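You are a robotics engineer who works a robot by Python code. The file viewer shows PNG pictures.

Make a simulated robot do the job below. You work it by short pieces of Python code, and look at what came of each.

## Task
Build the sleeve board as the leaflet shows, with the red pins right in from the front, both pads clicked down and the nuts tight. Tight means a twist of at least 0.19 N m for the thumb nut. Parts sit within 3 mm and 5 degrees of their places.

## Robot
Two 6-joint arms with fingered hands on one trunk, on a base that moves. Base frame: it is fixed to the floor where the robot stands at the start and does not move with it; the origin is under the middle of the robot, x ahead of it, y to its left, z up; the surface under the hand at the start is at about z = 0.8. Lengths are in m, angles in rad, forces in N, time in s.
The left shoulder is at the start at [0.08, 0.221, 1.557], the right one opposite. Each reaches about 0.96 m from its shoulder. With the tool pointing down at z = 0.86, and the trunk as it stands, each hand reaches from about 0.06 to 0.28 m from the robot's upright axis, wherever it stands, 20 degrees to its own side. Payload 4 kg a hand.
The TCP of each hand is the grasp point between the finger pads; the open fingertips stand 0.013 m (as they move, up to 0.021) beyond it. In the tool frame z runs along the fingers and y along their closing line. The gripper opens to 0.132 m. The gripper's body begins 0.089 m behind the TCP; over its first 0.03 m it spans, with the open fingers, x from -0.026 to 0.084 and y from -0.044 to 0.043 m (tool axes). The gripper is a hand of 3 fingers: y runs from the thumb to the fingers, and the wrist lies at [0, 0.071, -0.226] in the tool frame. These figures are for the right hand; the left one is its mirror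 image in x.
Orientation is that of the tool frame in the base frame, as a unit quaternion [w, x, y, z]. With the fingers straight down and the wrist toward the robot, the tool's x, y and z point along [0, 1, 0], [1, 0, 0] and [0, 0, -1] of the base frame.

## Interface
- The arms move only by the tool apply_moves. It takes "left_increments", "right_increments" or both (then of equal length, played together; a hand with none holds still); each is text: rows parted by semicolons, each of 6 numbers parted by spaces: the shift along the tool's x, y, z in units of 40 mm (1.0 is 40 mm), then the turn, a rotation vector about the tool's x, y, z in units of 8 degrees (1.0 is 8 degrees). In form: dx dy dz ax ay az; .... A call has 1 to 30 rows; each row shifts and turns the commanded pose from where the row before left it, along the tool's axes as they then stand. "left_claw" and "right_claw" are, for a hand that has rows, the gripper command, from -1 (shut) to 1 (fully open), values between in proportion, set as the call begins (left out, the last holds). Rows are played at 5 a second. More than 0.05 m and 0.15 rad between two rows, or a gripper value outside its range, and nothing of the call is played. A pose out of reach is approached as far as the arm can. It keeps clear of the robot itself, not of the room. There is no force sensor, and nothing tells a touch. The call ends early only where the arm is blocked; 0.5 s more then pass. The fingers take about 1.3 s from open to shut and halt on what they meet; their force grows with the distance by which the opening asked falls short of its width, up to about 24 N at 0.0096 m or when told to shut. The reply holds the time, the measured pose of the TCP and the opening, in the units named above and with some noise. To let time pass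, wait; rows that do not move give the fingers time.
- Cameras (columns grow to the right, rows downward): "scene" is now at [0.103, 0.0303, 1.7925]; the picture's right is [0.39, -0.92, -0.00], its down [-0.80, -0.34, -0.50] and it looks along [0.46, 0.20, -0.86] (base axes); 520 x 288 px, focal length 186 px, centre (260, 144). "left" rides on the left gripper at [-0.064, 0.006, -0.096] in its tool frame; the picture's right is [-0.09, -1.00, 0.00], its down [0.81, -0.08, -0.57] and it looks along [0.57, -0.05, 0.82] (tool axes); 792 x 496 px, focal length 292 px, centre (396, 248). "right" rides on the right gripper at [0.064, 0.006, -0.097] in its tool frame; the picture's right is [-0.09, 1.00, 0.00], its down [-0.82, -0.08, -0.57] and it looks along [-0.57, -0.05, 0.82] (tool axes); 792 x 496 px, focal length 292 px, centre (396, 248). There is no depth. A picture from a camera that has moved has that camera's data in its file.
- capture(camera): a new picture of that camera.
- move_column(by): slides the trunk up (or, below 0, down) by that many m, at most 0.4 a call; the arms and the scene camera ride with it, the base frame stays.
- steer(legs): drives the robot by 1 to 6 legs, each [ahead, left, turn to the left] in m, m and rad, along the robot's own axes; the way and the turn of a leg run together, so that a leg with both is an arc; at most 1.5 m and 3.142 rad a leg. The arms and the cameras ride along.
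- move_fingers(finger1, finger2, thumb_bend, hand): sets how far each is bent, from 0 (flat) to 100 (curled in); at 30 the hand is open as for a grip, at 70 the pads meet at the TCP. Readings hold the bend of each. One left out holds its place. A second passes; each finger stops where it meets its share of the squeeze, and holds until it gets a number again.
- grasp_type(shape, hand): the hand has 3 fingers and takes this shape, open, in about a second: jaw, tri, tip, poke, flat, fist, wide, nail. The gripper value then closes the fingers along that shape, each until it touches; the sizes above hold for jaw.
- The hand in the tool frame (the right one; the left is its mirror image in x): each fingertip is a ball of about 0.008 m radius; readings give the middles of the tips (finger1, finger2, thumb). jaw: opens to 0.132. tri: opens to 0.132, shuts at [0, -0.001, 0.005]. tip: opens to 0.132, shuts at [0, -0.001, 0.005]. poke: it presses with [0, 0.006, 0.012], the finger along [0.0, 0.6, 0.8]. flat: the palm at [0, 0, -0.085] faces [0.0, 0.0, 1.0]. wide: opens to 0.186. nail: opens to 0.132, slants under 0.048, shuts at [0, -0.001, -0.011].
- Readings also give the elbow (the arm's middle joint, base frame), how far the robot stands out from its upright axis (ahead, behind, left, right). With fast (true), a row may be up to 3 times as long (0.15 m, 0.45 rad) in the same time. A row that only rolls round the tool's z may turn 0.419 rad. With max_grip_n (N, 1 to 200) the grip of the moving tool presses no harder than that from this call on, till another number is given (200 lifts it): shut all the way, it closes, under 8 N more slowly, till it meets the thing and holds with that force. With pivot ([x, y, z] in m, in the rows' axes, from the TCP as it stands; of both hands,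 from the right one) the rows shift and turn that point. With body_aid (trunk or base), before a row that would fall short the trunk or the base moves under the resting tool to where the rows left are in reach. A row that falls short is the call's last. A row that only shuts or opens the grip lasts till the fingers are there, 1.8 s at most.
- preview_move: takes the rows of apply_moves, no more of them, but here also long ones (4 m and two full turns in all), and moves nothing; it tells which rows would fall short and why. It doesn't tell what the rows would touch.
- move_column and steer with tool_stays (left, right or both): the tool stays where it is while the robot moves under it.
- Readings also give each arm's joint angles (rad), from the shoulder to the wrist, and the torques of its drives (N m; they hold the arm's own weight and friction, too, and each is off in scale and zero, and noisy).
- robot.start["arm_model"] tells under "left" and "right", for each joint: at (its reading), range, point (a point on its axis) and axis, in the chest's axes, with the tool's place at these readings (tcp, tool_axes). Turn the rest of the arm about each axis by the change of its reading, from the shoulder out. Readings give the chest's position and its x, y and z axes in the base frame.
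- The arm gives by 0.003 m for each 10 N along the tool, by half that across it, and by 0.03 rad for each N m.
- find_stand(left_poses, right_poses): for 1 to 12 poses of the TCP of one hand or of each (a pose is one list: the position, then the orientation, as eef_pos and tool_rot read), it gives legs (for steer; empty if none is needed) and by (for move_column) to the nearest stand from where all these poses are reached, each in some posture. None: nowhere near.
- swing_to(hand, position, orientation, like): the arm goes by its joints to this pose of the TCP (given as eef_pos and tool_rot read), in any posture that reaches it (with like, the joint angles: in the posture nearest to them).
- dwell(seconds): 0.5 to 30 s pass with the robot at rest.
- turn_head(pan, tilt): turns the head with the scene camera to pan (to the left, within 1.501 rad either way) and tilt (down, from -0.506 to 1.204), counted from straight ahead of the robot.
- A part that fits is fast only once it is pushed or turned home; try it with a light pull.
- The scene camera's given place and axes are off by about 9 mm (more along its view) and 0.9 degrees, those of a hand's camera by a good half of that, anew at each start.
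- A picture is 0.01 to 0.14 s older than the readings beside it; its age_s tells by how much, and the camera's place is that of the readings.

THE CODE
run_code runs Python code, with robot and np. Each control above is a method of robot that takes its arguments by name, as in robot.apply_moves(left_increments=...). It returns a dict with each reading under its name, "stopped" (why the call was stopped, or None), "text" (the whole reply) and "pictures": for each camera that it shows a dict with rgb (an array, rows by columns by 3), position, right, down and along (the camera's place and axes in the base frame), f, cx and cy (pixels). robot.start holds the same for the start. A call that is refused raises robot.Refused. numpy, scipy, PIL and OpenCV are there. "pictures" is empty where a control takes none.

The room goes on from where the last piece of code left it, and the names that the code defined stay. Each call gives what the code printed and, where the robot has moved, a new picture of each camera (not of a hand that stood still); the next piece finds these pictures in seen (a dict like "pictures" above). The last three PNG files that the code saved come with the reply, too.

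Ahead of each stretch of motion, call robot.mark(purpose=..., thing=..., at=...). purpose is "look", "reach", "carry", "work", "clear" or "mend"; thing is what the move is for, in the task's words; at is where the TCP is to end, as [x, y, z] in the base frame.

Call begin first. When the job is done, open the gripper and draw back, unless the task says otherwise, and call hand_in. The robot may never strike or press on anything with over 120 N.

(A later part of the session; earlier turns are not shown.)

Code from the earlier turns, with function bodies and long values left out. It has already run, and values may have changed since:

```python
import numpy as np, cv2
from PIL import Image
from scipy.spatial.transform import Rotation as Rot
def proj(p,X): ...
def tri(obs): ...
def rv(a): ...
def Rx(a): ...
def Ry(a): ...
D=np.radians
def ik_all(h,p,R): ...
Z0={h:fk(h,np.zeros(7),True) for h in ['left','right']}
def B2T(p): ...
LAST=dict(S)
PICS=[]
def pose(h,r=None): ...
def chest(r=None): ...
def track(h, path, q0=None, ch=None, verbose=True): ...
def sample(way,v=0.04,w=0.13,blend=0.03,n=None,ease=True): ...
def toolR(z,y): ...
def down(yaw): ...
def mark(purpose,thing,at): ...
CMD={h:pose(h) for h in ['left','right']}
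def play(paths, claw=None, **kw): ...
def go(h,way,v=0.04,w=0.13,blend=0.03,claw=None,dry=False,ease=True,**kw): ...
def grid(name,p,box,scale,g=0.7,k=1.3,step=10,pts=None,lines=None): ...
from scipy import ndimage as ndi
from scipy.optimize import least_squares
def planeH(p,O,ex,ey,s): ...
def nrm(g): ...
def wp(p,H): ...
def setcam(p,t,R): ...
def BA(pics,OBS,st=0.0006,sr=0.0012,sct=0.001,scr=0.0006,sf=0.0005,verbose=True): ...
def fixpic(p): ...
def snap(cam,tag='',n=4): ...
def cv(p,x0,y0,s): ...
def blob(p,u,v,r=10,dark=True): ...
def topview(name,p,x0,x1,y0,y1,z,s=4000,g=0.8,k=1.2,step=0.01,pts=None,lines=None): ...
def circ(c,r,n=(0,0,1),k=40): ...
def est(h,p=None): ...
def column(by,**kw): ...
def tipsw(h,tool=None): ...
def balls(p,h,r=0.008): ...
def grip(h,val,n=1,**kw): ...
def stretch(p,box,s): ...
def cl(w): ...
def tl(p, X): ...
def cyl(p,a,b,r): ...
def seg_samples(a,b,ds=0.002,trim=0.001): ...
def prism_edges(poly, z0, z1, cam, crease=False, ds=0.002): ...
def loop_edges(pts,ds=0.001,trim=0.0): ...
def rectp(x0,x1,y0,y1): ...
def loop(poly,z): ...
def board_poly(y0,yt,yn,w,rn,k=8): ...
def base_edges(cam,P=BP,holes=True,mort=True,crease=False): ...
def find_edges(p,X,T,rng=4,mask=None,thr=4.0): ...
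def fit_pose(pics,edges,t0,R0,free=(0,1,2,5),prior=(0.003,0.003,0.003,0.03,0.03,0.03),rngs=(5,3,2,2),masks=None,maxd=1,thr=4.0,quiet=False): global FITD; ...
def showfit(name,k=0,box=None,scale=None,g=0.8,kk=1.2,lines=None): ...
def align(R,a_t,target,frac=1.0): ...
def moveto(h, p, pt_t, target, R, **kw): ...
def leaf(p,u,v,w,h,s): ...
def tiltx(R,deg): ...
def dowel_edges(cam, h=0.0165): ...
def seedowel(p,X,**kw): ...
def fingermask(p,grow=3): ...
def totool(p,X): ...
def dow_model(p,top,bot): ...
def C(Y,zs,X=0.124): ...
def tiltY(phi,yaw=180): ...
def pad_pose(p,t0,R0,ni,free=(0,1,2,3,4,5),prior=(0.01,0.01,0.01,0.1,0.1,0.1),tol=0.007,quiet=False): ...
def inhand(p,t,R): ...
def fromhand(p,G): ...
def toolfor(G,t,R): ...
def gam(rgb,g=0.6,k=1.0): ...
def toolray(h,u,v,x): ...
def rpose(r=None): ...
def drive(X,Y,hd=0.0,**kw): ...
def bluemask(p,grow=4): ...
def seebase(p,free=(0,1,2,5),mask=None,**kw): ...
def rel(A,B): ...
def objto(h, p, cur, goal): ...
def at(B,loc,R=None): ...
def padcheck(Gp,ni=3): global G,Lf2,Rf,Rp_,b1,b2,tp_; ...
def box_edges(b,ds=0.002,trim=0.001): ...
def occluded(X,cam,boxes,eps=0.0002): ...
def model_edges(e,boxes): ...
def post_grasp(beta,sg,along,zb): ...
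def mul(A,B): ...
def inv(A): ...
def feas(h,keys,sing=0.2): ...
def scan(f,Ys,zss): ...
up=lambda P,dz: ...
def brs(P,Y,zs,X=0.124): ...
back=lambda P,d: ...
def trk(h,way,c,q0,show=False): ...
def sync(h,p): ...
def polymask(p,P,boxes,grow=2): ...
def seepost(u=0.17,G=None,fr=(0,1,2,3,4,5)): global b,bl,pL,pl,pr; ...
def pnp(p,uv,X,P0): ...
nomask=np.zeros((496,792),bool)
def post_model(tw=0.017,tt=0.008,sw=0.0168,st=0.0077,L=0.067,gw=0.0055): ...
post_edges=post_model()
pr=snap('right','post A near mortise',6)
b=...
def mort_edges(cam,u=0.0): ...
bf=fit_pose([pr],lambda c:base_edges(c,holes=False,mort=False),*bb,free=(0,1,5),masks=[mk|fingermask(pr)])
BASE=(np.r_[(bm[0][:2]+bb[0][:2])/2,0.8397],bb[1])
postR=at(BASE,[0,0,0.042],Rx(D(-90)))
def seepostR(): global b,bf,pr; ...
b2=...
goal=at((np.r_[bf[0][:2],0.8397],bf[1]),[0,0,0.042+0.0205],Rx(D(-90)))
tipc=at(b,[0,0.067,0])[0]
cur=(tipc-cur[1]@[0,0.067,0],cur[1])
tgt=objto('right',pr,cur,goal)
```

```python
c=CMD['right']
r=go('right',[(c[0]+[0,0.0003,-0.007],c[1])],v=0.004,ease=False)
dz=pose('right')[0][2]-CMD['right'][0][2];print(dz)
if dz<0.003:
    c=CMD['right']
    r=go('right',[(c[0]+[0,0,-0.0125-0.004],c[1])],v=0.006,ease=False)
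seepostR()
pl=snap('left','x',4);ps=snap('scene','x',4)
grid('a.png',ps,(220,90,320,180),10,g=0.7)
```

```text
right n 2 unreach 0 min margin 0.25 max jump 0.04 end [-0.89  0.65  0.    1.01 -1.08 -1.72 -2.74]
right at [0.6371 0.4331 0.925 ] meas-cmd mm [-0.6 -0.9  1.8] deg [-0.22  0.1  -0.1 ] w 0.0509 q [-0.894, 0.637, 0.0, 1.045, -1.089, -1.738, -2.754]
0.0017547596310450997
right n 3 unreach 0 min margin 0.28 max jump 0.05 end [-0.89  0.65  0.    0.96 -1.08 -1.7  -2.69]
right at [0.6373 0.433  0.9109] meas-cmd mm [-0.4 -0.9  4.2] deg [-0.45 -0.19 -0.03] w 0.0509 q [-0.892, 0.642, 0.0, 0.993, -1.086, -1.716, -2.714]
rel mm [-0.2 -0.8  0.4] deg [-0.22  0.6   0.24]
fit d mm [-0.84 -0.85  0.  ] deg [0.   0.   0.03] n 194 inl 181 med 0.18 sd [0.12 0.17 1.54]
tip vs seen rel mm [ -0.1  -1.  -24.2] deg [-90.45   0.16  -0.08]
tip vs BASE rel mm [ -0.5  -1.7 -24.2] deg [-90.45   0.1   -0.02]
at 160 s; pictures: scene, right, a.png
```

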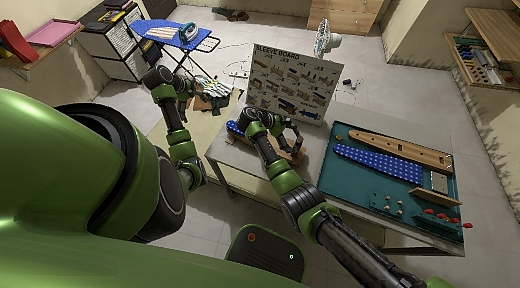

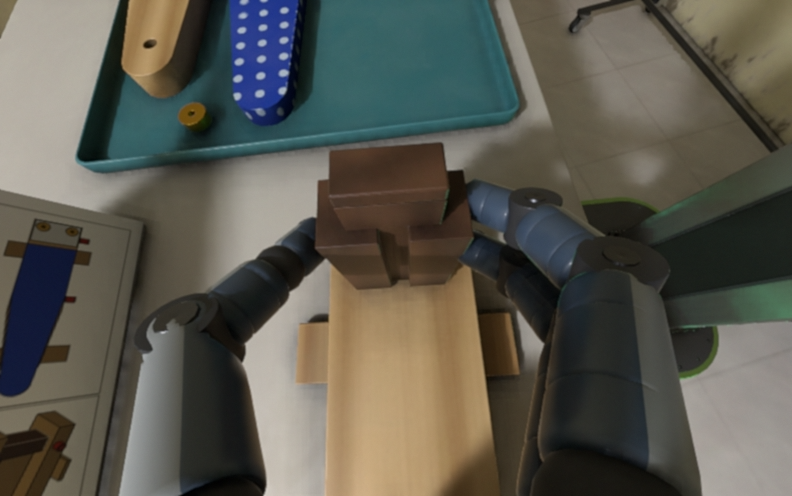

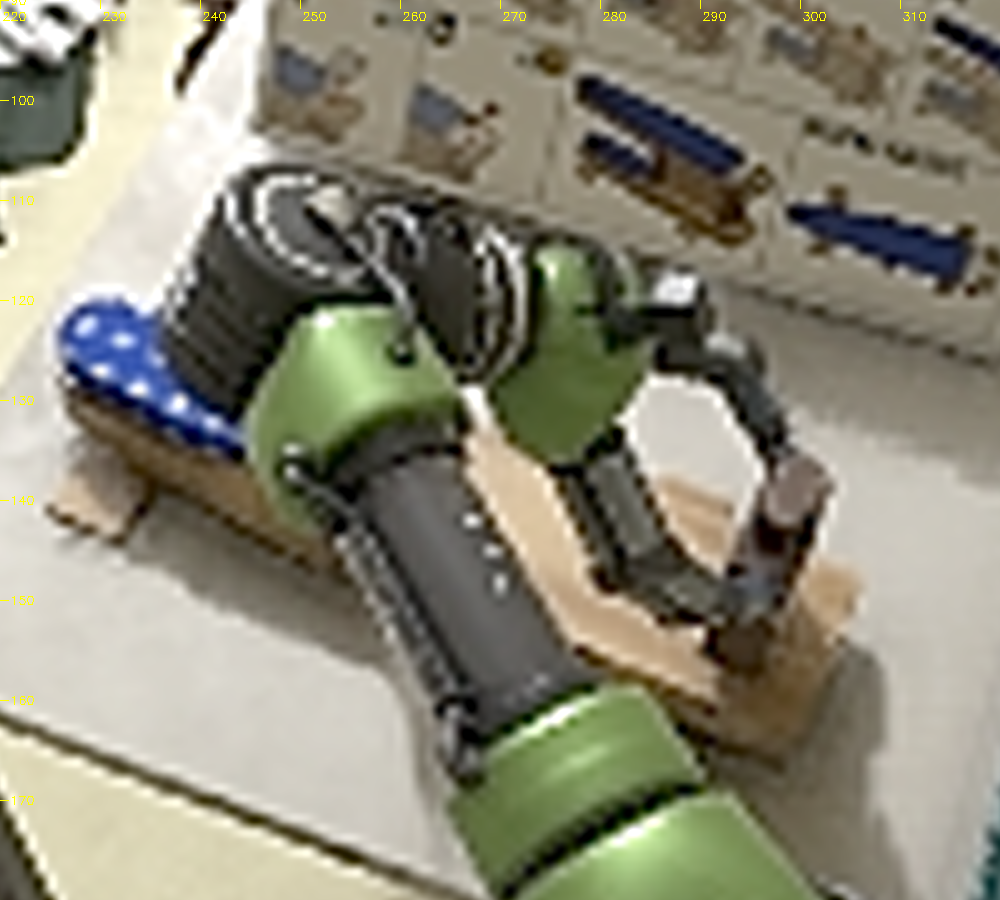

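```python
ims=[]
for i in (1,8,10,54,11,0,4):
    p=PICS[i];uv=proj(p,np.array([[0.567,y,z] for y in (-0.07,-0.22) for z in (0.8,0.9)]));print(i,uv.round().tolist())
def crop(p,X,m=15,W=760,H=520,g=0.7):
    uv=proj(p,X);box=(max(0,uv[:,0].min()-m),max(0,uv[:,1].min()-m),min(792,uv[:,0].max()+m),min(496,uv[:,1].max()+m))
    s=min(W/(box[2]-box[0]),H/(box[3]-box[1]));im=grid(None,p,box,s,g=g,step=20);o=np.zeros((H,W,3),np.uint8);o[:min(H,im.shape[0]),:min(W,im.shape[1])]=im[:H,:W];print([int(round(x)) for x in box],round(s,3));return o
Xb=np.array([[x,y,z] for x in (0.54,0.68) for y in (-0.05,-0.23) for z in (0.8,0.9)])
ims=[crop(PICS[i],Xb) for i in (1,8,54,11)]
Image.fromarray(np.vstack([np.hstack(ims[:2]),np.hstack(ims[2:])])).save('a.png')
```

```text
1 [[390.0, 84.0], [387.0, 105.0], [437.0, 225.0], [451.0, 285.0]]
8 [[165.0, -277.0], [134.0, -436.0], [-337.0, -402.0], [-1222.0, -959.0]]
10 [[508.0, 113.0], [543.0, 136.0], [395.0, 49.0], [396.0, 53.0]]
54 [[530.0, 129.0], [582.0, 163.0], [395.0, 53.0], [395.0, 58.0]]
11 [[553.0, 218.0], [631.0, 305.0], [697.0, 254.0], [829.0, 347.0]]
0 [[659.0, -108.0], [734.0, -273.0], [801.0, -879.0], [3040.0, -10489.0]]
4 [[340.0, 353.0], [328.0, 419.0], [355.0, 401.0], [348.0, 462.0]]
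[314, 0, 614, 316] 1.645
[0, 0, 305, 69] 2.491
[308, 0, 648, 293] 1.776
[501, 41, 792, 387] 1.503
at 160 s; pictures: a.png
```

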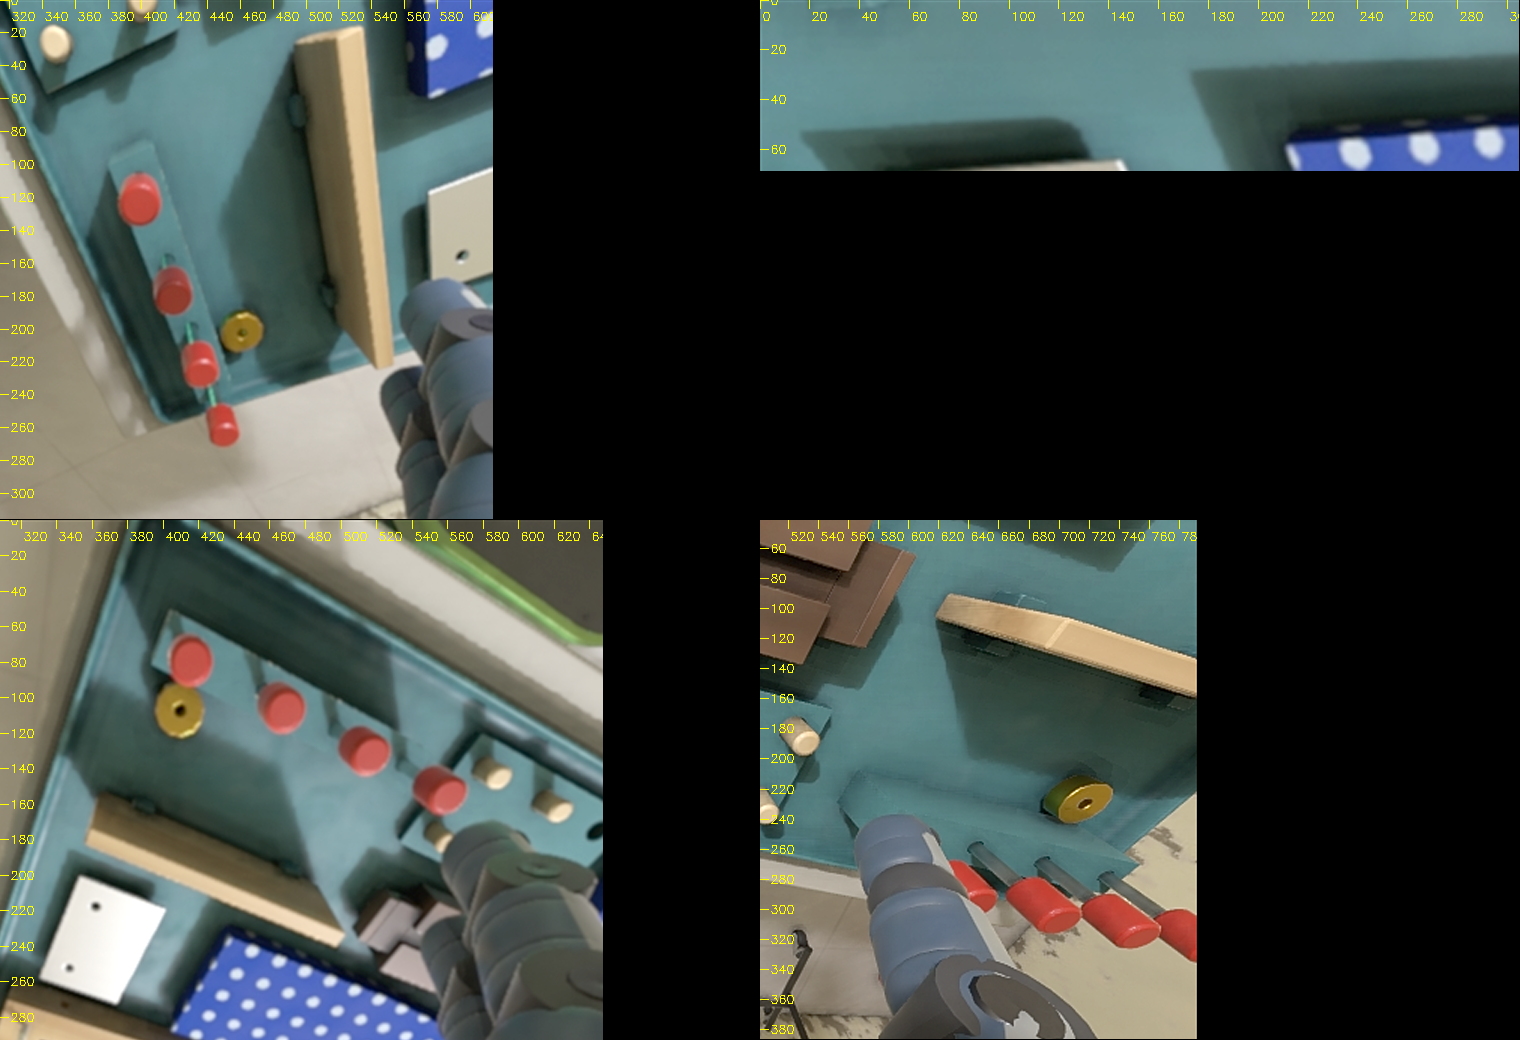

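```python
A=cv(PICS[1],314,0,1.645);B=cv(PICS[54],308,0,1.776);Cc=cv(PICS[11],501,41,1.503)
PIN=[]
for obs in ([A(139,205),B(445,272)],[A(173,296),B(368,233),Cc(298,399)],[A(201,371),B(284,190),Cc(380,415)],[A(223,432),B(192,142)]):
    X,e=tri(obs);PIN.append(X);print(X.round(4),e)
p=PICS[11];ln=[]
for X in PIN:
    ln+=cyl(p,X,X-[0,0,0.022],0.008)+cyl(p,X-[0,0,0.022],np.r_[X[:2],0.83],0.003)
grid('a.png',p,(620,230,792,345),8,lines=ln)
p=PICS[54];ln=[]
for X in PIN:
    ln+=cyl(p,X,X-[0,0,0.022],0.008)+cyl(p,X-[0,0,0.022],np.r_[X[:2],0.83],0.003)
grid('b.png',p,(385,40,585,180),7,lines=ln)
```

```text
[ 0.5691 -0.0843  0.8907] [array([ 0.4, -0.1]), array([ 0.3, -0.3])]
[ 0.5701 -0.1237  0.8909] [array([0.5, 0. ]), array([ 0.5, -0.4]), array([ 0. , -0.2])]
[ 0.5713 -0.1634  0.8918] [array([0.7, 0.1]), array([ 0.3, -0.2]), array([-0.8,  0.1])]
[ 0.5718 -0.2025  0.8913] [array([ 0.6, -0.1]), array([ 0.4, -0.7])]
at 160 s; pictures: a.png, b.png
```

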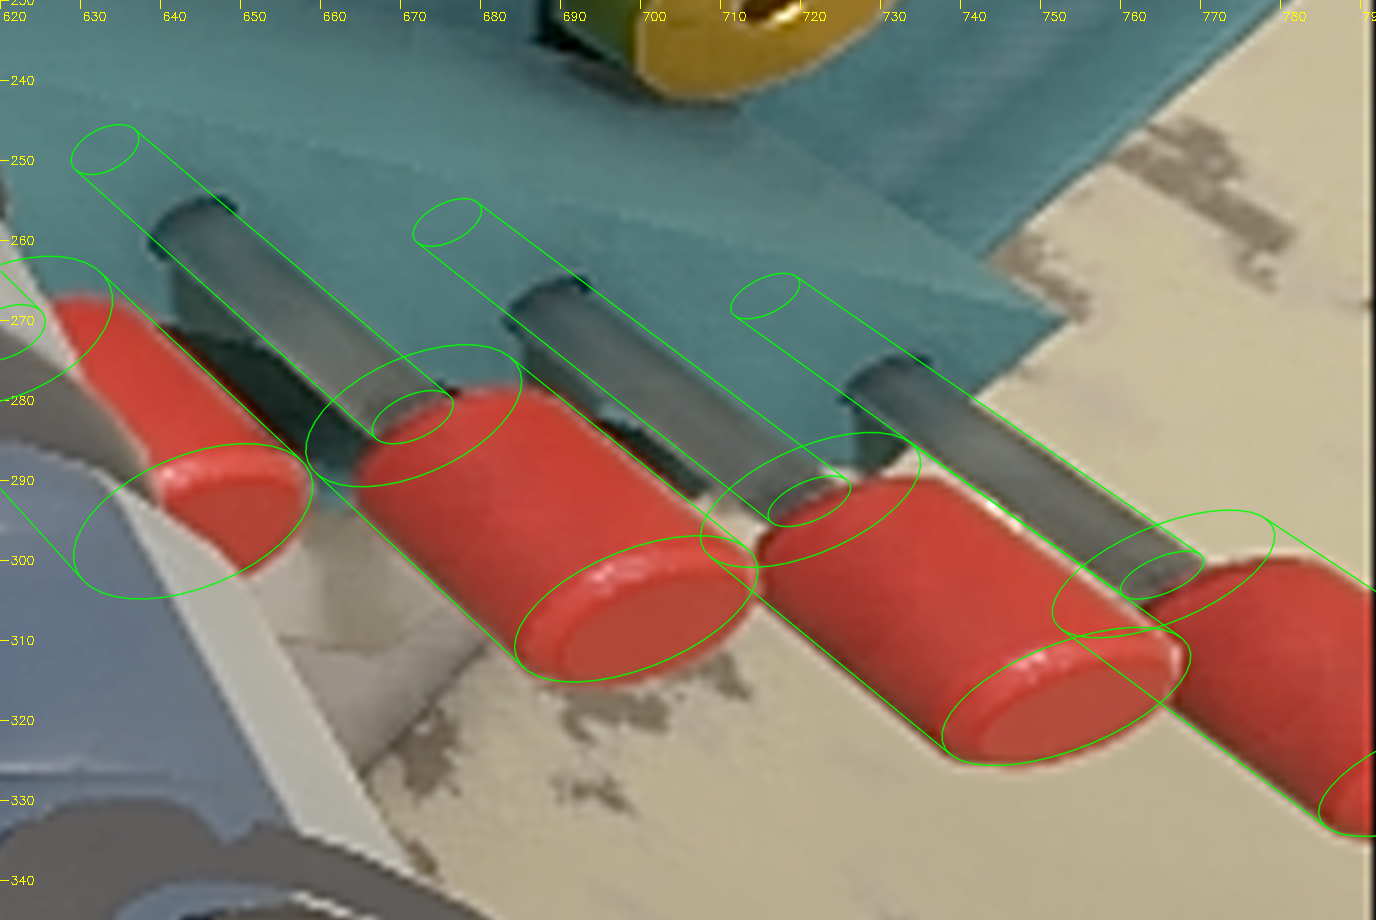

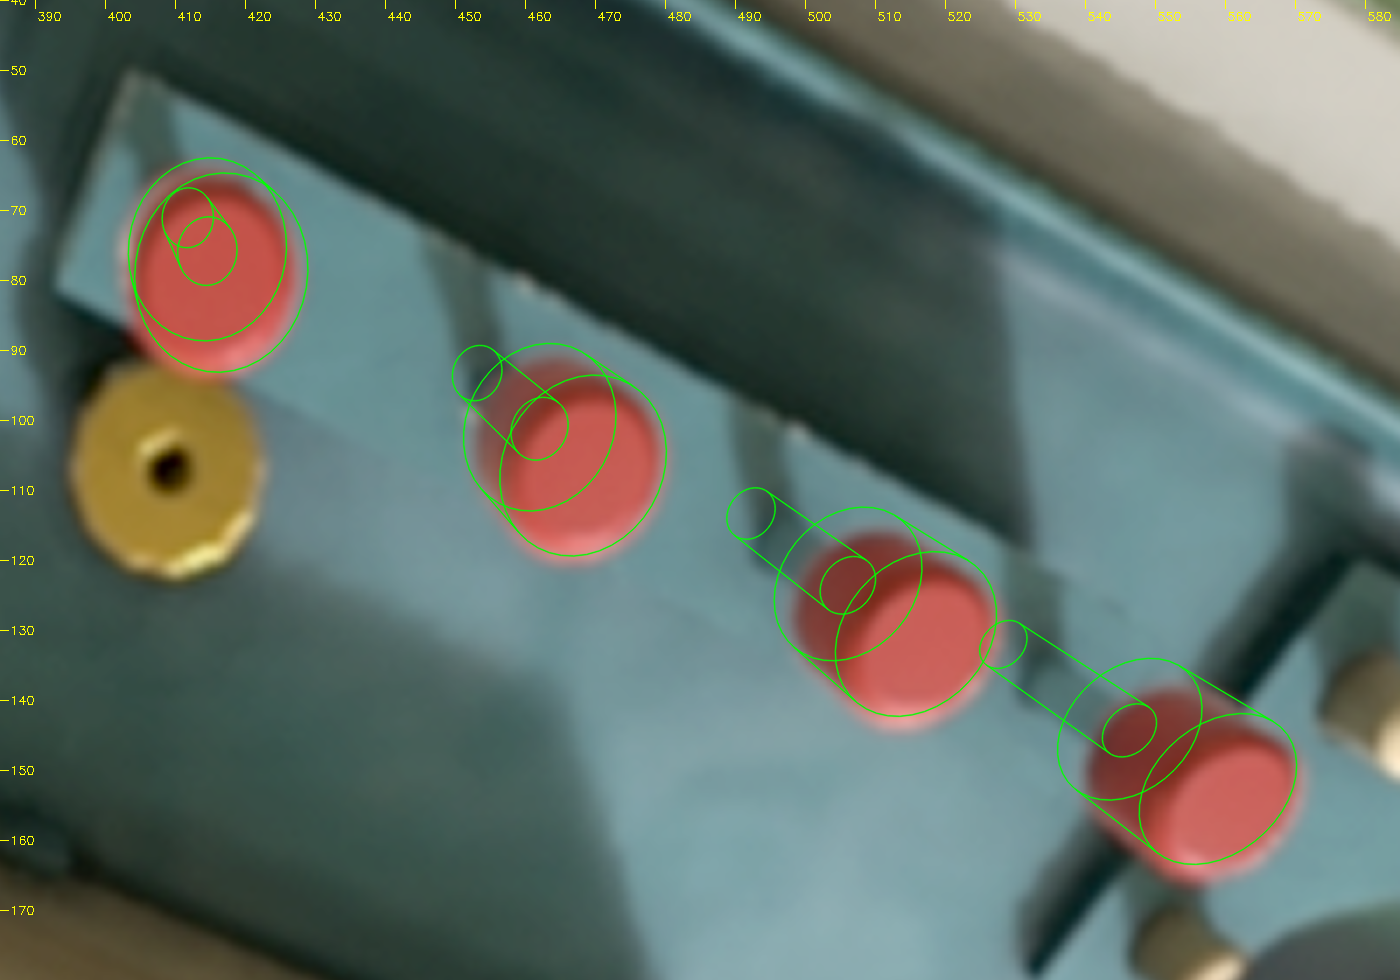

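```python
PIN=[np.r_[x[:2],0.892] for x in PIN]
def pinpick(i,psi,pitch=10,sg=1):
    R=down(psi)@Ry(D(-sg*pitch));ax=np.array([0,0.0023,0.0045]);return (PIN[i]-[0,0,0.0085]-R@ax,R)
def pinplace(u,z,out,pitch=10,Bs=None,sg=1):
    Bs=Bs or BASE
    R=Bs[1]@toolR([np.cos(D(pitch)),0,-np.sin(D(pitch))],[0,-sg,0]);ax=np.array([0,0.0023,0.0045])
    return (at(Bs,[-0.045-0.0095-out,u,z])[0]-R@ax,R)
def sol(h,P,c): return [(q.round(2).tolist(),float(round(g,2))) for q,g in ik_all(h,P[0]-c,P[1]) if q[3]>0]
for zs in (1.34,1.42,1.50,1.56):
    c=C(0.374,zs)
    print('zs',zs)
    for psi in (-90,-155): print('  pick',psi,sol('right',pinpick(0,psi),c),sol('right',up(pinpick(1,psi),0.06),c)[:1])
    for u in (0,0.17):
        for out in (0.08,0): print('  place',u,out,sol('right',pinplace(u,-0.013,out),c))
print(LAST['right_elbow'] if 'right_elbow' in LAST else [k for k in LAST])
```

```text
zs 1.34
  pick -90 [([0.64, 0.4, 0.0, 1.58, 0.72, -2.42, 1.44], -0.41), ([0.64, 0.4, 0.0, 1.58, -2.42, 2.42, -1.7], -0.41)] [([0.7, 0.52, 0.0, 1.57, 0.79, -2.53, 1.5], -0.52)]
  pick -155 [([0.75, 0.23, 0.0, 1.83, 0.73, -1.82, 2.29], 0.19), ([0.75, 0.23, 0.0, 1.83, -2.41, 1.82, -0.85], 0.19)] [([0.81, 0.36, 0.0, 1.82, 0.78, -1.95, 2.35], 0.06)]
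  place 0 0.08 [([-1.26, -0.35, 0.0, 1.71, -1.65, -0.59, -2.85], 0.16), ([-1.26, -0.35, 0.0, 1.71, 1.49, 0.59, 0.29], 0.61)]
  place 0 0 [([-0.96, -0.27, 0.0, 1.65, -1.74, -0.3, -2.81], 0.19), ([-0.96, -0.27, 0.0, 1.65, 1.4, 0.3, 0.33], 0.88)]
  place 0.17 0.08 [([-1.37, 0.09, 0.0, 1.28, -1.6, -0.7, -2.88], 0.12), ([-1.37, 0.09, 0.0, 1.28, 1.54, 0.7, 0.26], 0.5)]
  place 0.17 0 [([-1.18, 0.15, 0.0, 1.21, -1.68, -0.52, -2.83], 0.17), ([-1.18, 0.15, 0.0, 1.21, 1.46, 0.52, 0.31], 0.69)]
zs 1.42
  pick -90 [([0.64, 0.36, 0.0, 1.4, 0.59, -2.24, 1.26], -0.24), ([0.64, 0.36, 0.0, 1.4, -2.55, 2.24, -1.88], -0.24)] [([0.7, 0.45, 0.0, 1.43, 0.63, -2.38, 1.29], -0.37)]
  pick -155 [([0.75, 0.17, 0.0, 1.66, 0.71, -1.65, 2.15], 0.36), ([0.75, 0.17, 0.0, 1.66, -2.43, 1.65, -1.0], 0.36)] [([0.81, 0.28, 0.0, 1.69, 0.73, -1.79, 2.2], 0.22)]
  place 0 0.08 [([-1.26, -0.26, 0.0, 1.38, -1.97, -0.65, -2.45], 0.55), ([-1.26, -0.26, 0.0, 1.38, 1.17, 0.65, 0.69], 0.61)]
  place 0 0 [([-0.96, -0.18, 0.0, 1.31, -2.33, -0.42, -2.19], 0.54), ([-0.96, -0.18, 0.0, 1.31, 0.81, 0.42, 0.96], 0.9)]
  place 0.17 0.08 [([-1.37, 0.22, 0.0, 0.86, -1.93, -0.76, -2.44], 0.5), ([-1.37, 0.22, 0.0, 0.86, 1.21, 0.76, 0.71], 0.5)]
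  place 0.17 0 [([-1.18, 0.29, 0.0, 0.74, -2.15, -0.63, -2.27], 0.69), ([-1.18, 0.29, 0.0, 0.74, 0.99, 0.63, 0.87], 0.69)]
zs 1.5
  pick -90 [([0.64, 0.37, 0.0, 1.15, 0.51, -2.04, 1.11], -0.03), ([0.64, 0.37, 0.0, 1.15, -2.63, 2.04, -2.03], -0.03)] [([0.7, 0.43, 0.0, 1.23, 0.53, -2.19, 1.13], -0.19)]
  pick -155 [([0.75, 0.16, 0.0, 1.44, 0.71, -1.47, 2.0], 0.53), ([0.75, 0.16, 0.0, 1.44, -2.43, 1.47, -1.15], 0.43)] [([0.81, 0.24, 0.0, 1.51, 0.71, -1.63, 2.05], 0.38)]
  place 0 0.08 [([-1.26, -0.09, 0.0, 0.92, -2.25, -0.8, -2.08], 0.61), ([-1.26, -0.09, 0.0, 0.92, 0.89, 0.8, 1.06], 0.61)]
  place 0 0 [([-0.96, 0.0, 0.0, 0.82, -2.64, -0.67, -1.82], 0.22), ([-0.96, 0.0, 0.0, 0.82, 0.5, 0.67, 1.32], 0.79)]
  place 0.17 0.08 []
  place 0.17 0 []
zs 1.56
  pick -90 [([0.64, 0.42, 0.0, 0.88, 0.47, -1.85, 1.0], 0.15), ([0.64, 0.42, 0.0, 0.88, -2.67, 1.85, -2.14], 0.15)] [([0.7, 0.45, 0.0, 1.02, 0.47, -2.03, 1.03], -0.02)]
  pick -155 [([0.75, 0.2, 0.0, 1.22, 0.73, -1.33, 1.87], 0.67), ([0.75, 0.2, 0.0, 1.22, -2.41, 1.33, -1.27], 0.45)] [([0.81, 0.25, 0.0, 1.33, 0.72, -1.49, 1.93], 0.51)]
  place 0 0.08 []
  place 0 0 []
  place 0.17 0.08 []
  place 0.17 0 []
[0.2502, 0.4316, 1.0634]
at 160 s; pictures: none, as the robot has not moved
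```

```python
def pinplace(u,z,out,pitch=10,Bs=None,sg=1,roll=0,cam=1):
    # sg=+1: fingers toward -Y, sg=-1: fingers toward +Y; the pin lies along +X of the board, roll turns about it
    Bs=Bs or BASE
    R=Bs[1]@Rx(D(roll))@toolR([np.cos(D(pitch)),0,-np.sin(D(pitch))],[0,-sg,0]);ax=np.array([0,0.0023,0.0045])
    return (at(Bs,[-0.045-0.0095-out,u,z])[0]-R@ax,R)
for Y,zs in ((0.2,1.34),(0.2,1.42),(0.12,1.38)):
    c=C(Y,zs)
    print('LEFT',Y,zs)
    for psi in (60,90,110): print('  pick',psi,sol('left',pinpick(0,psi,sg=-1),c)[:1],sol('left',up(pinpick(1,psi,sg=-1),0.06),c)[:1])
    for u in (0,0.17):
        for out in (0.08,0): print('  place',u,out,sol('left',pinplace(u,-0.013,out,sg=-1),c))
```

```text
LEFT 0.2 1.34
  pick 60 [([-0.81, 0.79, 0.0, 0.9, 0.72, -1.6, 1.98], 0.4)] [([-0.85, 0.94, 0.0, 0.8, 0.71, -1.61, 2.04], 0.4)]
  pick 90 [([-0.82, 0.65, 0.0, 1.16, 0.58, -1.38, 2.47], 0.54)] [([-0.86, 0.78, 0.0, 1.1, 0.56, -1.42, 2.54], 0.46)]
  pick 110 [([-0.84, 0.57, 0.0, 1.29, 0.39, -1.26, 2.82], 0.18)] [([-0.88, 0.7, 0.0, 1.24, 0.36, -1.32, 2.89], 0.12)]
  place 0 0.08 [([0.86, -0.63, 0.0, 1.86, 1.43, -1.57, -0.23], 0.44), ([0.86, -0.63, 0.0, 1.86, -1.71, 1.57, 2.92], 0.09)]
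  place 0 0 [([0.51, -0.48, 0.0, 1.79, 1.52, -1.24, -0.12], 0.67), ([0.51, -0.48, 0.0, 1.79, -1.62, 1.24, 3.02], -0.02)]
  place 0.17 0.08 [([1.25, -0.24, 0.0, 1.63, 1.34, -1.97, -0.15], 0.04), ([1.25, -0.24, 0.0, 1.63, -1.8, 1.97, 2.99], 0.01)]
  place 0.17 0 [([0.99, -0.16, 0.0, 1.55, 1.41, -1.72, -0.09], 0.28), ([0.99, -0.16, 0.0, 1.55, -1.74, 1.72, 3.05], -0.05)]
LEFT 0.2 1.42
  pick 60 [([-0.81, 0.85, 0.0, 0.56, 0.73, -1.39, 1.79], 0.52)] [([-0.85, 0.98, 0.0, 0.49, 0.72, -1.41, 1.86], 0.45)]
  pick 90 [([-0.82, 0.64, 0.0, 0.94, 0.62, -1.19, 2.33], 0.67)] [([-0.86, 0.75, 0.0, 0.92, 0.58, -1.24, 2.42], 0.58)]
  pick 110 [([-0.84, 0.55, 0.0, 1.09, 0.43, -1.06, 2.72], 0.28)] [([-0.88, 0.66, 0.0, 1.08, 0.39, -1.13, 2.81], 0.19)]
  place 0 0.08 [([0.86, -0.52, 0.0, 1.54, 1.43, -1.54, -0.43], 0.47), ([0.86, -0.52, 0.0, 1.54, -1.71, 1.54, 2.71], 0.29)]
  place 0 0 [([0.51, -0.38, 0.0, 1.47, 1.59, -1.24, -0.35], 0.77), ([0.51, -0.38, 0.0, 1.47, -1.55, 1.24, 2.79], 0.21)]
  place 0.17 0.08 [([1.25, -0.15, 0.0, 1.29, 1.25, -1.9, -0.4], 0.11), ([1.25, -0.15, 0.0, 1.29, -1.89, 1.9, 2.74], 0.11)]
  place 0.17 0 [([0.99, -0.07, 0.0, 1.21, 1.37, -1.68, -0.34], 0.33), ([0.99, -0.07, 0.0, 1.21, -1.77, 1.68, 2.8], 0.2)]
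LEFT 0.12 1.38
  pick 60 [([-0.72, 0.59, 0.0, 1.15, 0.73, -1.7, 1.94], 0.31)] [([-0.77, 0.7, 0.0, 1.13, 0.73, -1.74, 2.04], 0.27)]
  pick 90 [([-0.71, 0.46, 0.0, 1.36, 0.62, -1.44, 2.39], 0.57)] [([-0.77, 0.57, 0.0, 1.35, 0.59, -1.5, 2.49], 0.51)]
  pick 110 [([-0.73, 0.39, 0.0, 1.47, 0.45, -1.29, 2.72], 0.28)] [([-0.79, 0.5, 0.0, 1.47, 0.41, -1.37, 2.81], 0.19)]
  place 0 0.08 [([1.14, -0.42, 0.0, 1.63, 1.33, -1.82, -0.3], 0.19), ([1.14, -0.42, 0.0, 1.63, -1.82, 1.82, 2.84], 0.16)]
  place 0 0 [([0.81, -0.32, 0.0, 1.56, 1.45, -1.53, -0.21], 0.48), ([0.81, -0.32, 0.0, 1.56, -1.7, 1.53, 2.93], 0.07)]
  place 0.17 0.08 [([1.32, -0.0, 0.0, 1.26, 1.27, -2.0, -0.3], 0.01), ([1.32, -0.0, 0.0, 1.26, -1.87, 2.0, 2.85], 0.01)]
  place 0.17 0 [([1.11, 0.07, 0.0, 1.18, 1.35, -1.81, -0.25], 0.2), ([1.11, 0.07, 0.0, 1.18, -1.79, 1.81, 2.89], 0.11)]
at 160 s; pictures: none, as the robot has not moved
```

```python
nsol=lambda h,P,c:[s for s in sol(h,P,c) if s[0][5]<0]
for Y,zs in ((0.374,1.34),(0.374,1.38),(0.374,1.41)):
    c=C(Y,zs);print(Y,zs)
    for psi in (110,125): print('  pick',psi,nsol('right',pinpick(0,psi),c),nsol('right',up(pinpick(0,psi),0.07),c),nsol('right',up(pinpick(1,psi),0.07),c))
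    for u in (0,0.17):
        for roll in (0,-15): print('  place',u,roll,[nsol('right',pinplace(u,-0.013,out,roll=roll),c) for out in (0.08,0)])
print(LAST['right_elbow'],B2T(LAST['right_elbow']),[ (k,LAST[k]) for k in LAST if 'stand' in k or 'out' in k])
print(Z0['right'][2])
```

```text
0.374 1.34
  pick 110 [([0.54, 0.02, 0.0, 2.09, -0.31, -1.45, -2.47], 0.48)] [([0.54, 0.13, 0.0, 2.2, -0.31, -1.66, -2.53], 0.35)] [([0.63, 0.18, 0.0, 2.13, -0.25, -1.62, -2.59], 0.38)]
  pick 125 [([0.6, 0.02, 0.0, 2.09, -0.1, -1.4, -2.74], 0.26)] [([0.6, 0.13, 0.0, 2.2, -0.1, -1.61, -2.76], 0.24)] [([0.68, 0.18, 0.0, 2.12, -0.05, -1.59, -2.82], 0.18)]
  place 0 0 [[([-1.26, -0.35, 0.0, 1.71, -1.65, -0.59, -2.85], 0.16)], [([-0.96, -0.27, 0.0, 1.65, -1.74, -0.3, -2.81], 0.19)]]
  place 0 -15 [[([-1.27, -0.33, 0.0, 1.74, -1.28, -0.65, 2.91], 0.09)], [([-0.99, -0.25, 0.0, 1.68, -1.12, -0.4, 2.68], 0.32)]]
  place 0.17 0 [[([-1.37, 0.09, 0.0, 1.28, -1.6, -0.7, -2.88], 0.12)], [([-1.18, 0.15, 0.0, 1.21, -1.68, -0.52, -2.83], 0.17)]]
  place 0.17 -15 [[([-1.37, 0.11, 0.0, 1.3, -1.3, -0.75, 2.95], 0.05)], [([-1.19, 0.17, 0.0, 1.23, -1.28, -0.57, 2.89], 0.11)]]
0.374 1.38
  pick 110 [([0.54, -0.02, 0.0, 2.01, -0.32, -1.34, -2.43], 0.56)] [([0.54, 0.06, 0.0, 2.14, -0.31, -1.54, -2.49], 0.43)] [([0.63, 0.12, 0.0, 2.07, -0.25, -1.51, -2.56], 0.44)]
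  pick 125 [([0.6, -0.02, 0.0, 2.01, -0.11, -1.28, -2.72], 0.28)] [([0.6, 0.06, 0.0, 2.14, -0.1, -1.49, -2.75], 0.26)] [([0.68, 0.12, 0.0, 2.06, -0.05, -1.47, -2.81], 0.19)]
  place 0 0 [[([-1.26, -0.31, 0.0, 1.55, -1.81, -0.61, -2.65], 0.36)], [([-0.96, -0.23, 0.0, 1.49, -2.07, -0.34, -2.46], 0.54)]]
  place 0 -15 [[([-1.27, -0.3, 0.0, 1.6, -1.43, -0.63, 3.1], -0.1)], [([-0.99, -0.22, 0.0, 1.53, -1.4, -0.36, 2.98], 0.02)]]
  place 0.17 0 [[([-1.37, 0.14, 0.0, 1.1, -1.76, -0.71, -2.67], 0.33)], [([-1.18, 0.2, 0.0, 1.01, -1.92, -0.55, -2.55], 0.45)]]
  place 0.17 -15 [[([-1.37, 0.16, 0.0, 1.13, -1.44, -0.72, -3.14], -0.13)], [([-1.19, 0.22, 0.0, 1.04, -1.5, -0.55, -3.13], -0.13)]]
0.374 1.41
  pick 110 [([0.54, -0.04, 0.0, 1.94, -0.32, -1.26, -2.4], 0.6)] [([0.54, 0.02, 0.0, 2.09, -0.31, -1.45, -2.47], 0.48)] [([0.63, 0.08, 0.0, 2.02, -0.26, -1.42, -2.54], 0.47)]
  pick 125 [([0.6, -0.04, 0.0, 1.94, -0.11, -1.19, -2.71], 0.29)] [([0.6, 0.02, 0.0, 2.09, -0.1, -1.4, -2.74], 0.26)] [([0.68, 0.09, 0.0, 2.01, -0.05, -1.38, -2.81], 0.19)]
  place 0 0 [[([-1.26, -0.27, 0.0, 1.43, -1.93, -0.64, -2.5], 0.5)], [([-0.96, -0.19, 0.0, 1.36, -2.27, -0.4, -2.25], 0.59)]]
  place 0 -15 [[([-1.27, -0.26, 0.0, 1.47, -1.55, -0.62, -3.03], -0.03)], [([-0.99, -0.19, 0.0, 1.41, -1.65, -0.35, -3.04], -0.04)]]
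  place 0.17 0 [[([-1.37, 0.19, 0.0, 0.92, -1.89, -0.74, -2.5], 0.5)], [([-1.18, 0.26, 0.0, 0.82, -2.09, -0.6, -2.34], 0.66)]]
  place 0.17 -15 [[([-1.37, 0.2, 0.0, 0.97, -1.57, -0.71, -2.96], 0.04)], [([-1.19, 0.27, 0.0, 0.87, -1.7, -0.55, -2.9], 0.1)]]
[0.2502, 0.4316, 1.0634] [0.357  0.3485 1.0634] [('stands out', [0.59, 0.29, 0.644, 0.319]), ("left joints allow a turn about the tool's z of", [0.698, -0.698]), ("right joints allow a turn about the tool's z of", [0.698, -0.175])]
[[ 0.075  -0.2221  0.1038]
 [ 0.0753 -0.222   0.0002]
 [ 0.1143 -0.2217 -0.3747]
 [ 0.0767 -0.2217 -0.4842]
 [ 0.0775 -0.2215 -0.7167]
 [ 0.0778 -0.2214 -0.7868]]
at 160 s; pictures: none, as the robot has not moved
```

```python
def handpts(h,w=0.068):
    sg=1 if h=='right' else -1;s=w/2+0.008;P=[]
    for x,y in ((0.012,s),(-0.012,s),(0,-s)):
        k=np.sign(y);ky=max(s+0.012,0.043)
        P+=[(x,y,0.005,0.009),(x*1.1,k*(s+ky)/2,-0.014,0.011),(x*1.1,k*ky,-0.035,0.014),(x*1.1,k*(ky+0.03)/2,-0.062,0.015),(x*1.1,k*0.03,-0.085,0.015)]
    P+=[(0,0,-0.115,0.035),(0,0.02,-0.13,0.04),(0,-0.015,-0.115,0.03),(0,0.04,-0.17,0.042),(0,0.071,-0.226,0.055),(0.064*sg,0.006,-0.104,0.022),(0.04*sg,0,-0.11,0.022)]
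    return np.array(P)
def boxd(X,P,lo,hi):
    L=(X-P[0])@P[1];return np.linalg.norm(np.maximum(0,np.maximum(np.array(lo)-L,L-np.array(hi))),axis=-1)
I0=(np.zeros(3),np.eye(3))
OBS={'table':(I0,(0.503,-0.28,0.74),(1.2,0.76,0.80)),'tray':(I0,(0.52,-0.245,0.8),(0.93,0.295,0.822)),
 'panel':(I0,(0.65,-0.215,0.8),(0.666,-0.058,0.892)),'dowels':(I0,(0.545,-0.032,0.8),(0.603,0.032,0.83)),
 'topb':(I0,(0.805,-0.225,0.8),(0.905,0.225,0.85)),'leaflet':(I0,(0.84,0.33,0.8),(1.0,0.78,1.07))}
for i in range(4): OBS['pin%d'%i]=(I0,PIN[i]-[0.008,0.008,0.09],PIN[i]+[0.008,0.008,0])
def setasm(level):
    OBS['base']=(BASE,(-0.045,-0.04,-0.04),(0.045,0.36,0));OBS['spad']=(BASE,(-0.04,0.206,0),(0.04,0.355,0.02))
    OBS['f1']=(BASE,(-0.075,0.03,-0.04),(0.075,0.07,-0.03));OBS['f2']=(BASE,(-0.075,0.29,-0.04),(0.075,0.33,-0.03))
    for k,u in enumerate((0,0.17)):
        OBS['post%d'%k]=(BASE,(-0.028,u-0.014,0),(0.028,u+0.014,0.084));OBS['ten%d'%k]=(BASE,(-0.017,u-0.008,0),(0.017,u+0.008,0.109))
setasm(0)
def clear(h,path,w=0.068,extra=None,skip=(),show=4):
    H=handpts(h,w)
    if extra is not None: H=np.vstack([H,extra])
    res={}
    pa=[path[0]]
    for A_,B_ in zip(path[:-1],path[1:]):
        pa+=[((A_[0]+B_[0])/2,A_[1]@rv(Rot.from_matrix(A_[1].T@B_[1]).as_rotvec()/2)),B_]
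    for i,P in enumerate(pa):
        X=P[0]+H[:,:3]@P[1].T
        for k,(F,lo,hi) in OBS.items():
            if k in skip: continue
            d=boxd(X,F,lo,hi)-H[:,3];j=d.argmin()
            if k not in res or d[j]<res[k][0]: res[k]=(d[j],i/2,j)
    print('clear',[(k,round(v[0]*1e3),v[1],int(v[2])) for k,v in sorted(res.items(),key=lambda kv:kv[1][0])[:show]])
c=up(CMD['right'],0.043);ch=(chest()[0]+[0,0,0.04],chest()[1])
s1=(c[0]+[0,0.0,0.03],c[1]);pk=pinpick(0,120);pre=up(pk,0.035)
mid=(np.array([0.60,0.25,0.99]),tiltY(-20,165))
way=[s1,mid,(pre[0]+[0.003,0.02,0.03],pre[1]),pre]
pa=sample([c]+way);track('right',pa,ch=ch);clear('right',pa)
```

```text
right n 16 unreach 0 min margin 0.16 max jump 0.24 end [ 0.57  0.02  0.    2.07 -0.18 -1.39 -2.64]
clear [('ten0', 16, 0.0, 5), ('pin1', 20, 15.0, 10), ('post0', 24, 0.0, 5), ('pin0', 29, 15.0, 0)]
at 160 s; pictures: none, as the robot has not moved
```

```python
c=CMD['right']
mark('clear','second post',up(c,0.073)[0])
r=play({'right':[up(c,0.002),up(c,0.003),up(c,0.015),up(c,0.033)]},{'right':cl(0.068)})
r=column(0.04)
pr=snap('right','post A released',6)
mark('reach','first red pin',pk[0])
r=go('right',[mid,(pre[0]+[0.003,0.02,0.03],pre[1]),pre],claw=cl(0.026),max_grip_n=8)
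prp=pr
pr=snap('right','pre pin',6)
ln=[]
for X in PIN: ln+=cyl(pr,X,X-[0,0,0.018],0.008)
grid('a.png',pr,(220,100,560,340),4,lines=ln+balls(pr,'right'));print(LAST['right_fingertips'],chest()[0])
b=fit_pose([prp],post_edges,*postR,free=(0,1,2,3,4,5),prior=(0.002,0.002,0.001,0.01,0.01,0.01),thr=2.0,masks=[nomask]);rel(b,postR)
```

```text
right n 16 unreach 0 min margin 0.16 max jump 0.21 end [ 0.57  0.02  0.    2.08 -0.18 -1.4  -2.64]
right at [ 0.5701 -0.0885  0.9224] meas-cmd mm [ 0.5 -1.8 -0.5] deg [-0.1   0.02  0.13] w 0.026 q [0.579, 0.016, 0.0, 2.082, -0.171, -1.398, -2.649]
[[0.0125, 0.0196, 0.0051], [-0.0123, 0.0204, 0.0054], [0.0, -0.0221, 0.0042]] [0.1227 0.3732 1.3791]
fit d mm [-0.37 -1.4   0.58] deg [-0.04 -0.01  0.1 ] n 310 inl 267 med 0.23 sd [0.09 0.14 0.56 2.64 2.47 4.95]
rel mm [-0.3 -0.6 -1.4] deg [-0.04 -0.1  -0.01]
at 166 s; pictures: scene, right, left, a.png
```

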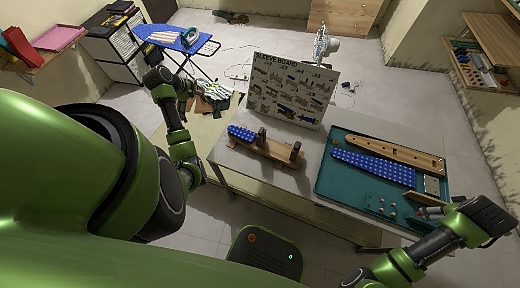

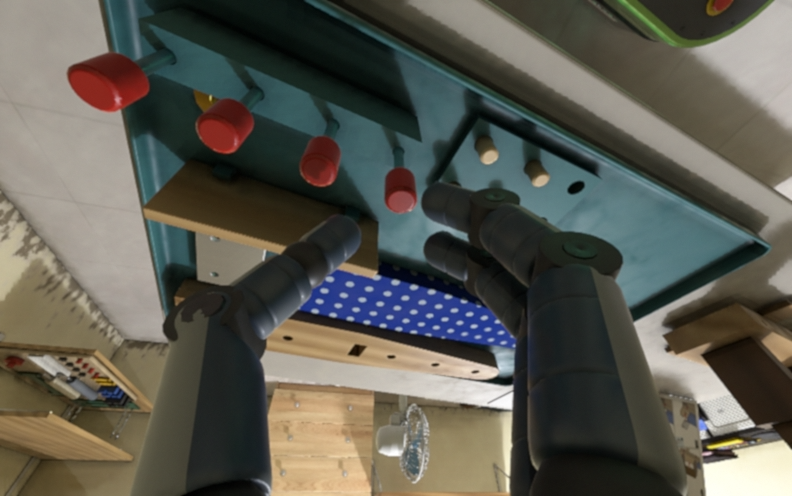

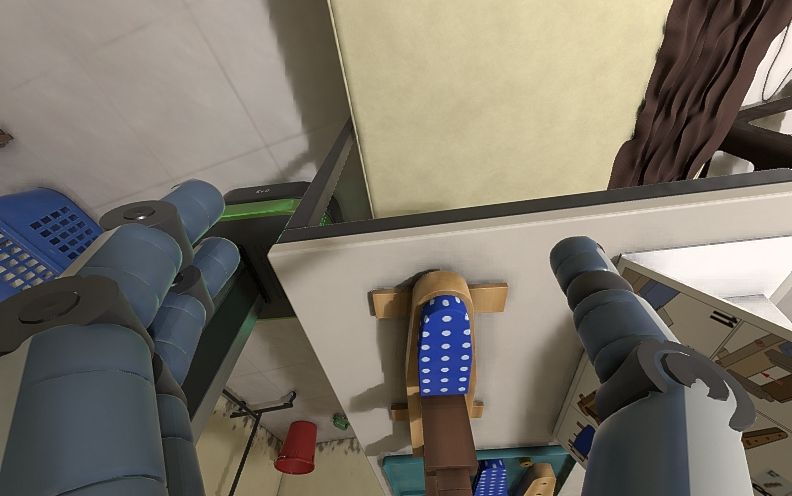

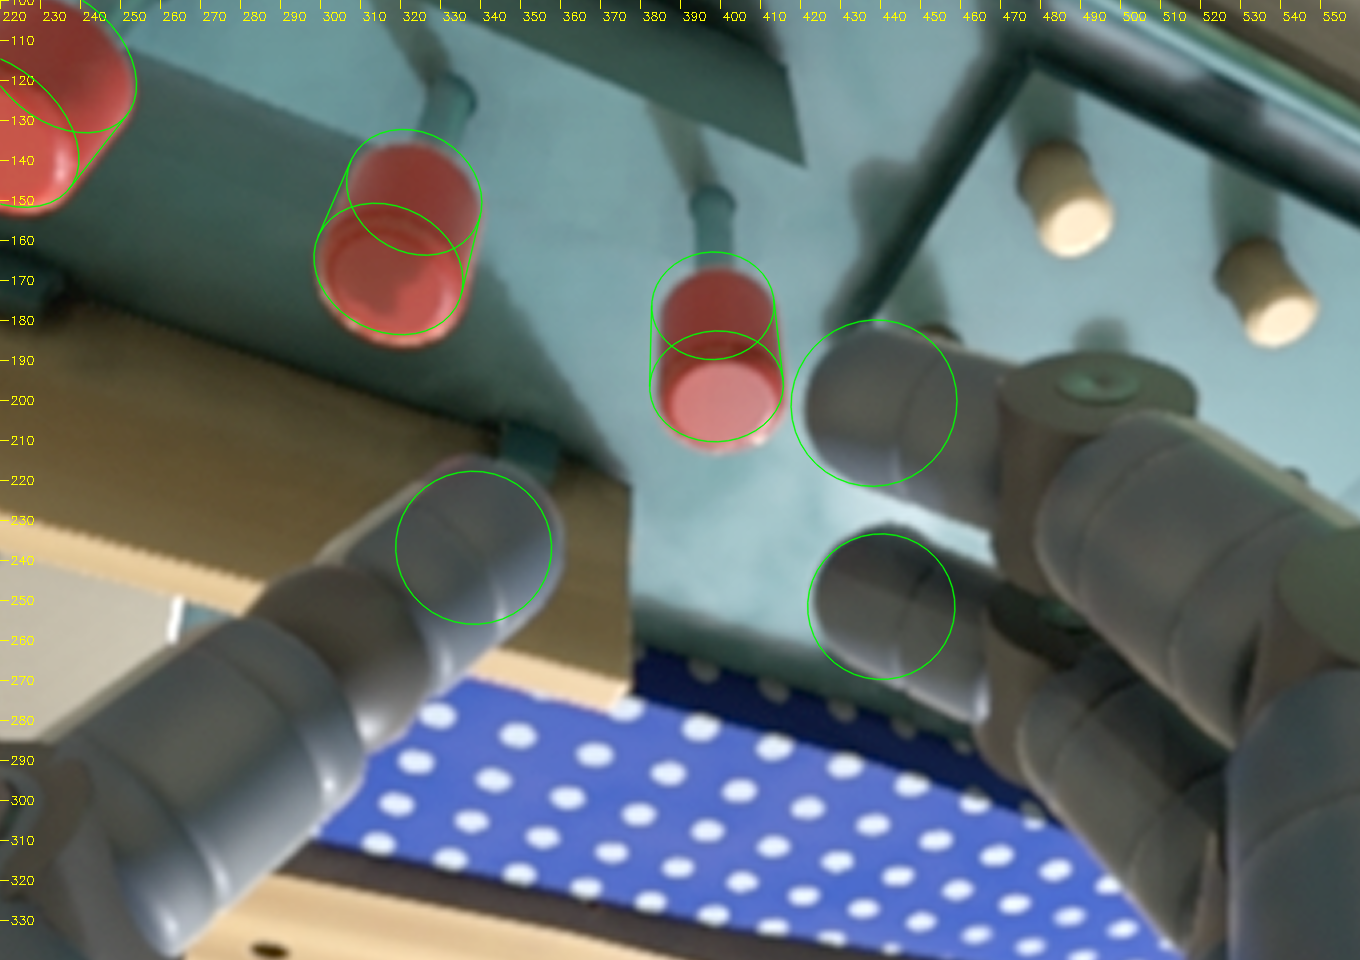

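```python
from scipy.spatial import ConvexHull
def redness(p):
    im=p['rgb'].astype(np.float32);return (im[...,0]-0.5*(im[...,1]+im[...,2]))/(im.sum(2)+30)
def head_pts(top,d,r=0.008,L=0.018,f=0.0015):
    # top: centre of the outer end, d: unit direction toward the tip
    out=[]
    for a in np.linspace(0,np.pi/2,4):
        rr=r-f+f*np.sin(a);z=f-f*np.cos(a)
        out+=[circ(top+d*z,rr,d,32),circ(top+d*(L-z),rr,d,32)]
    return np.vstack(out)
def hull2(uv):
    h=ConvexHull(uv);return h.equations,uv[h.vertices]
def red_contour(p,top,d,rng=6,thr=0.22,**kw):
    eq,V=hull2(proj(p,head_pts(top,d,**kw)));V=np.vstack([V,V[:1]]);s=np.r_[0,np.cumsum(np.linalg.norm(np.diff(V,axis=0),axis=1))]
    ss=np.arange(0,s[-1],2.0);Q=np.c_[np.interp(ss,s,V[:,0]),np.interp(ss,s,V[:,1])]
    N=eq[(Q@eq[:,:2].T+eq[:,2]).argmax(1),:2];t=np.arange(-rng,rng+0.01,0.25);im=p['rgb'].astype(np.float32);ch=im[...,0]-im[...,1];rd=redness(p);out=[]
    for q,n_ in zip(Q,N):
        S=q+t[:,None]*n_
        if S.min()<1 or S[:,0].max()>790 or S[:,1].max()>494: continue
        v=ndi.map_coordinates(rd,[S[:,1],S[:,0]],order=1);w=ndi.map_coordinates(ch,[S[:,1],S[:,0]],order=1)
        if v[0]<thr or v[-1]>thr*0.8: continue
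        k=np.nonzero(v>thr*0.85)[0][-1];a,b=max(0,k-10),min(len(t)-1,k+8);hi,lo=w[a:k+1].max(),w[b]
        j=np.nonzero(w[:b+1]>(hi+lo)/2)[0]
        if len(j)==0 or j[-1]>=len(t)-1: continue
        j=j[-1];fr=(w[j]-(hi+lo)/2)/(w[j]-w[j+1]+1e-6);out.append(S[j]+n_*0.25*np.clip(fr,0,1))
    return np.array(out).reshape(-1,2)
def sil_res(p,Q,top,d,**kw):
    eq,V=hull2(proj(p,head_pts(top,d,**kw)));return (Q@eq[:,:2].T+eq[:,2]).max(1)
dn=np.array([0,0,-1.]);use=[(pr,[0,1,2,3]),(PICS[54],[0,1,2,3]),(PICS[1],[0,1,2,3]),(PICS[11],[1,2])]
x=np.r_[np.array(PIN)[:,:2].ravel(),0.892,0.008,0.018]
for it in range(2):
    dat=[(p,i,red_contour(p,np.r_[x[2*i:2*i+2],x[8]],dn,r=x[9],L=x[10])) for p,ii in use for i in ii]
    f=lambda x:np.concatenate([sil_res(p,Q,np.r_[x[2*i:2*i+2],x[8]],dn,r=x[9],L=x[10]) for p,i,Q in dat if len(Q)])
    s=least_squares(f,x,loss='cauchy',f_scale=0.7,x_scale=0.001);x=s.x;print(x.round(4),np.median(np.abs(s.fun)).round(2),[len(d[2]) for d in dat])
HR,HL=x[9],x[10]
for i in range(4):
    Q=red_contour(pr,np.r_[x[2*i:2*i+2],x[8]],dn,r=HR,L=HL)
    s=least_squares(lambda y:sil_res(pr,Q,np.r_[y,x[8]],dn,r=HR,L=HL),x[2*i:2*i+2],loss='cauchy',f_scale=0.7,x_scale=0.001);print(i,s.x.round(4),np.median(np.abs(s.fun)).round(2));PIN[i]=np.r_[s.x,x[8]]
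ln=[]
for X in PIN: V=hull2(proj(pr,head_pts(X,dn,HR,HL)))[1];ln.append(np.vstack([V,V[:1]]))
grid('a.png',pr,(60,40,440,230),4,lines=ln)
```

```text
[ 0.57   -0.0833  0.5707 -0.1232  0.5714 -0.1629  0.5721 -0.2029  0.8935  0.0077  0.019 ] 0.5 [50, 71, 77, 107, 45, 45, 44, 39, 46, 43, 40, 37, 61, 59]
[ 0.57   -0.0834  0.5707 -0.1232  0.5714 -0.1629  0.5721 -0.2029  0.8935  0.0077  0.019 ] 0.51 [48, 70, 74, 105, 45, 44, 43, 38, 45, 42, 40, 37, 61, 58]
0 [ 0.5702 -0.083 ] 0.38
1 [ 0.571  -0.1232] 0.39
2 [ 0.5717 -0.1629] 0.62
3 [ 0.5721 -0.2029] 0.19
at 166 s; pictures: a.png
```

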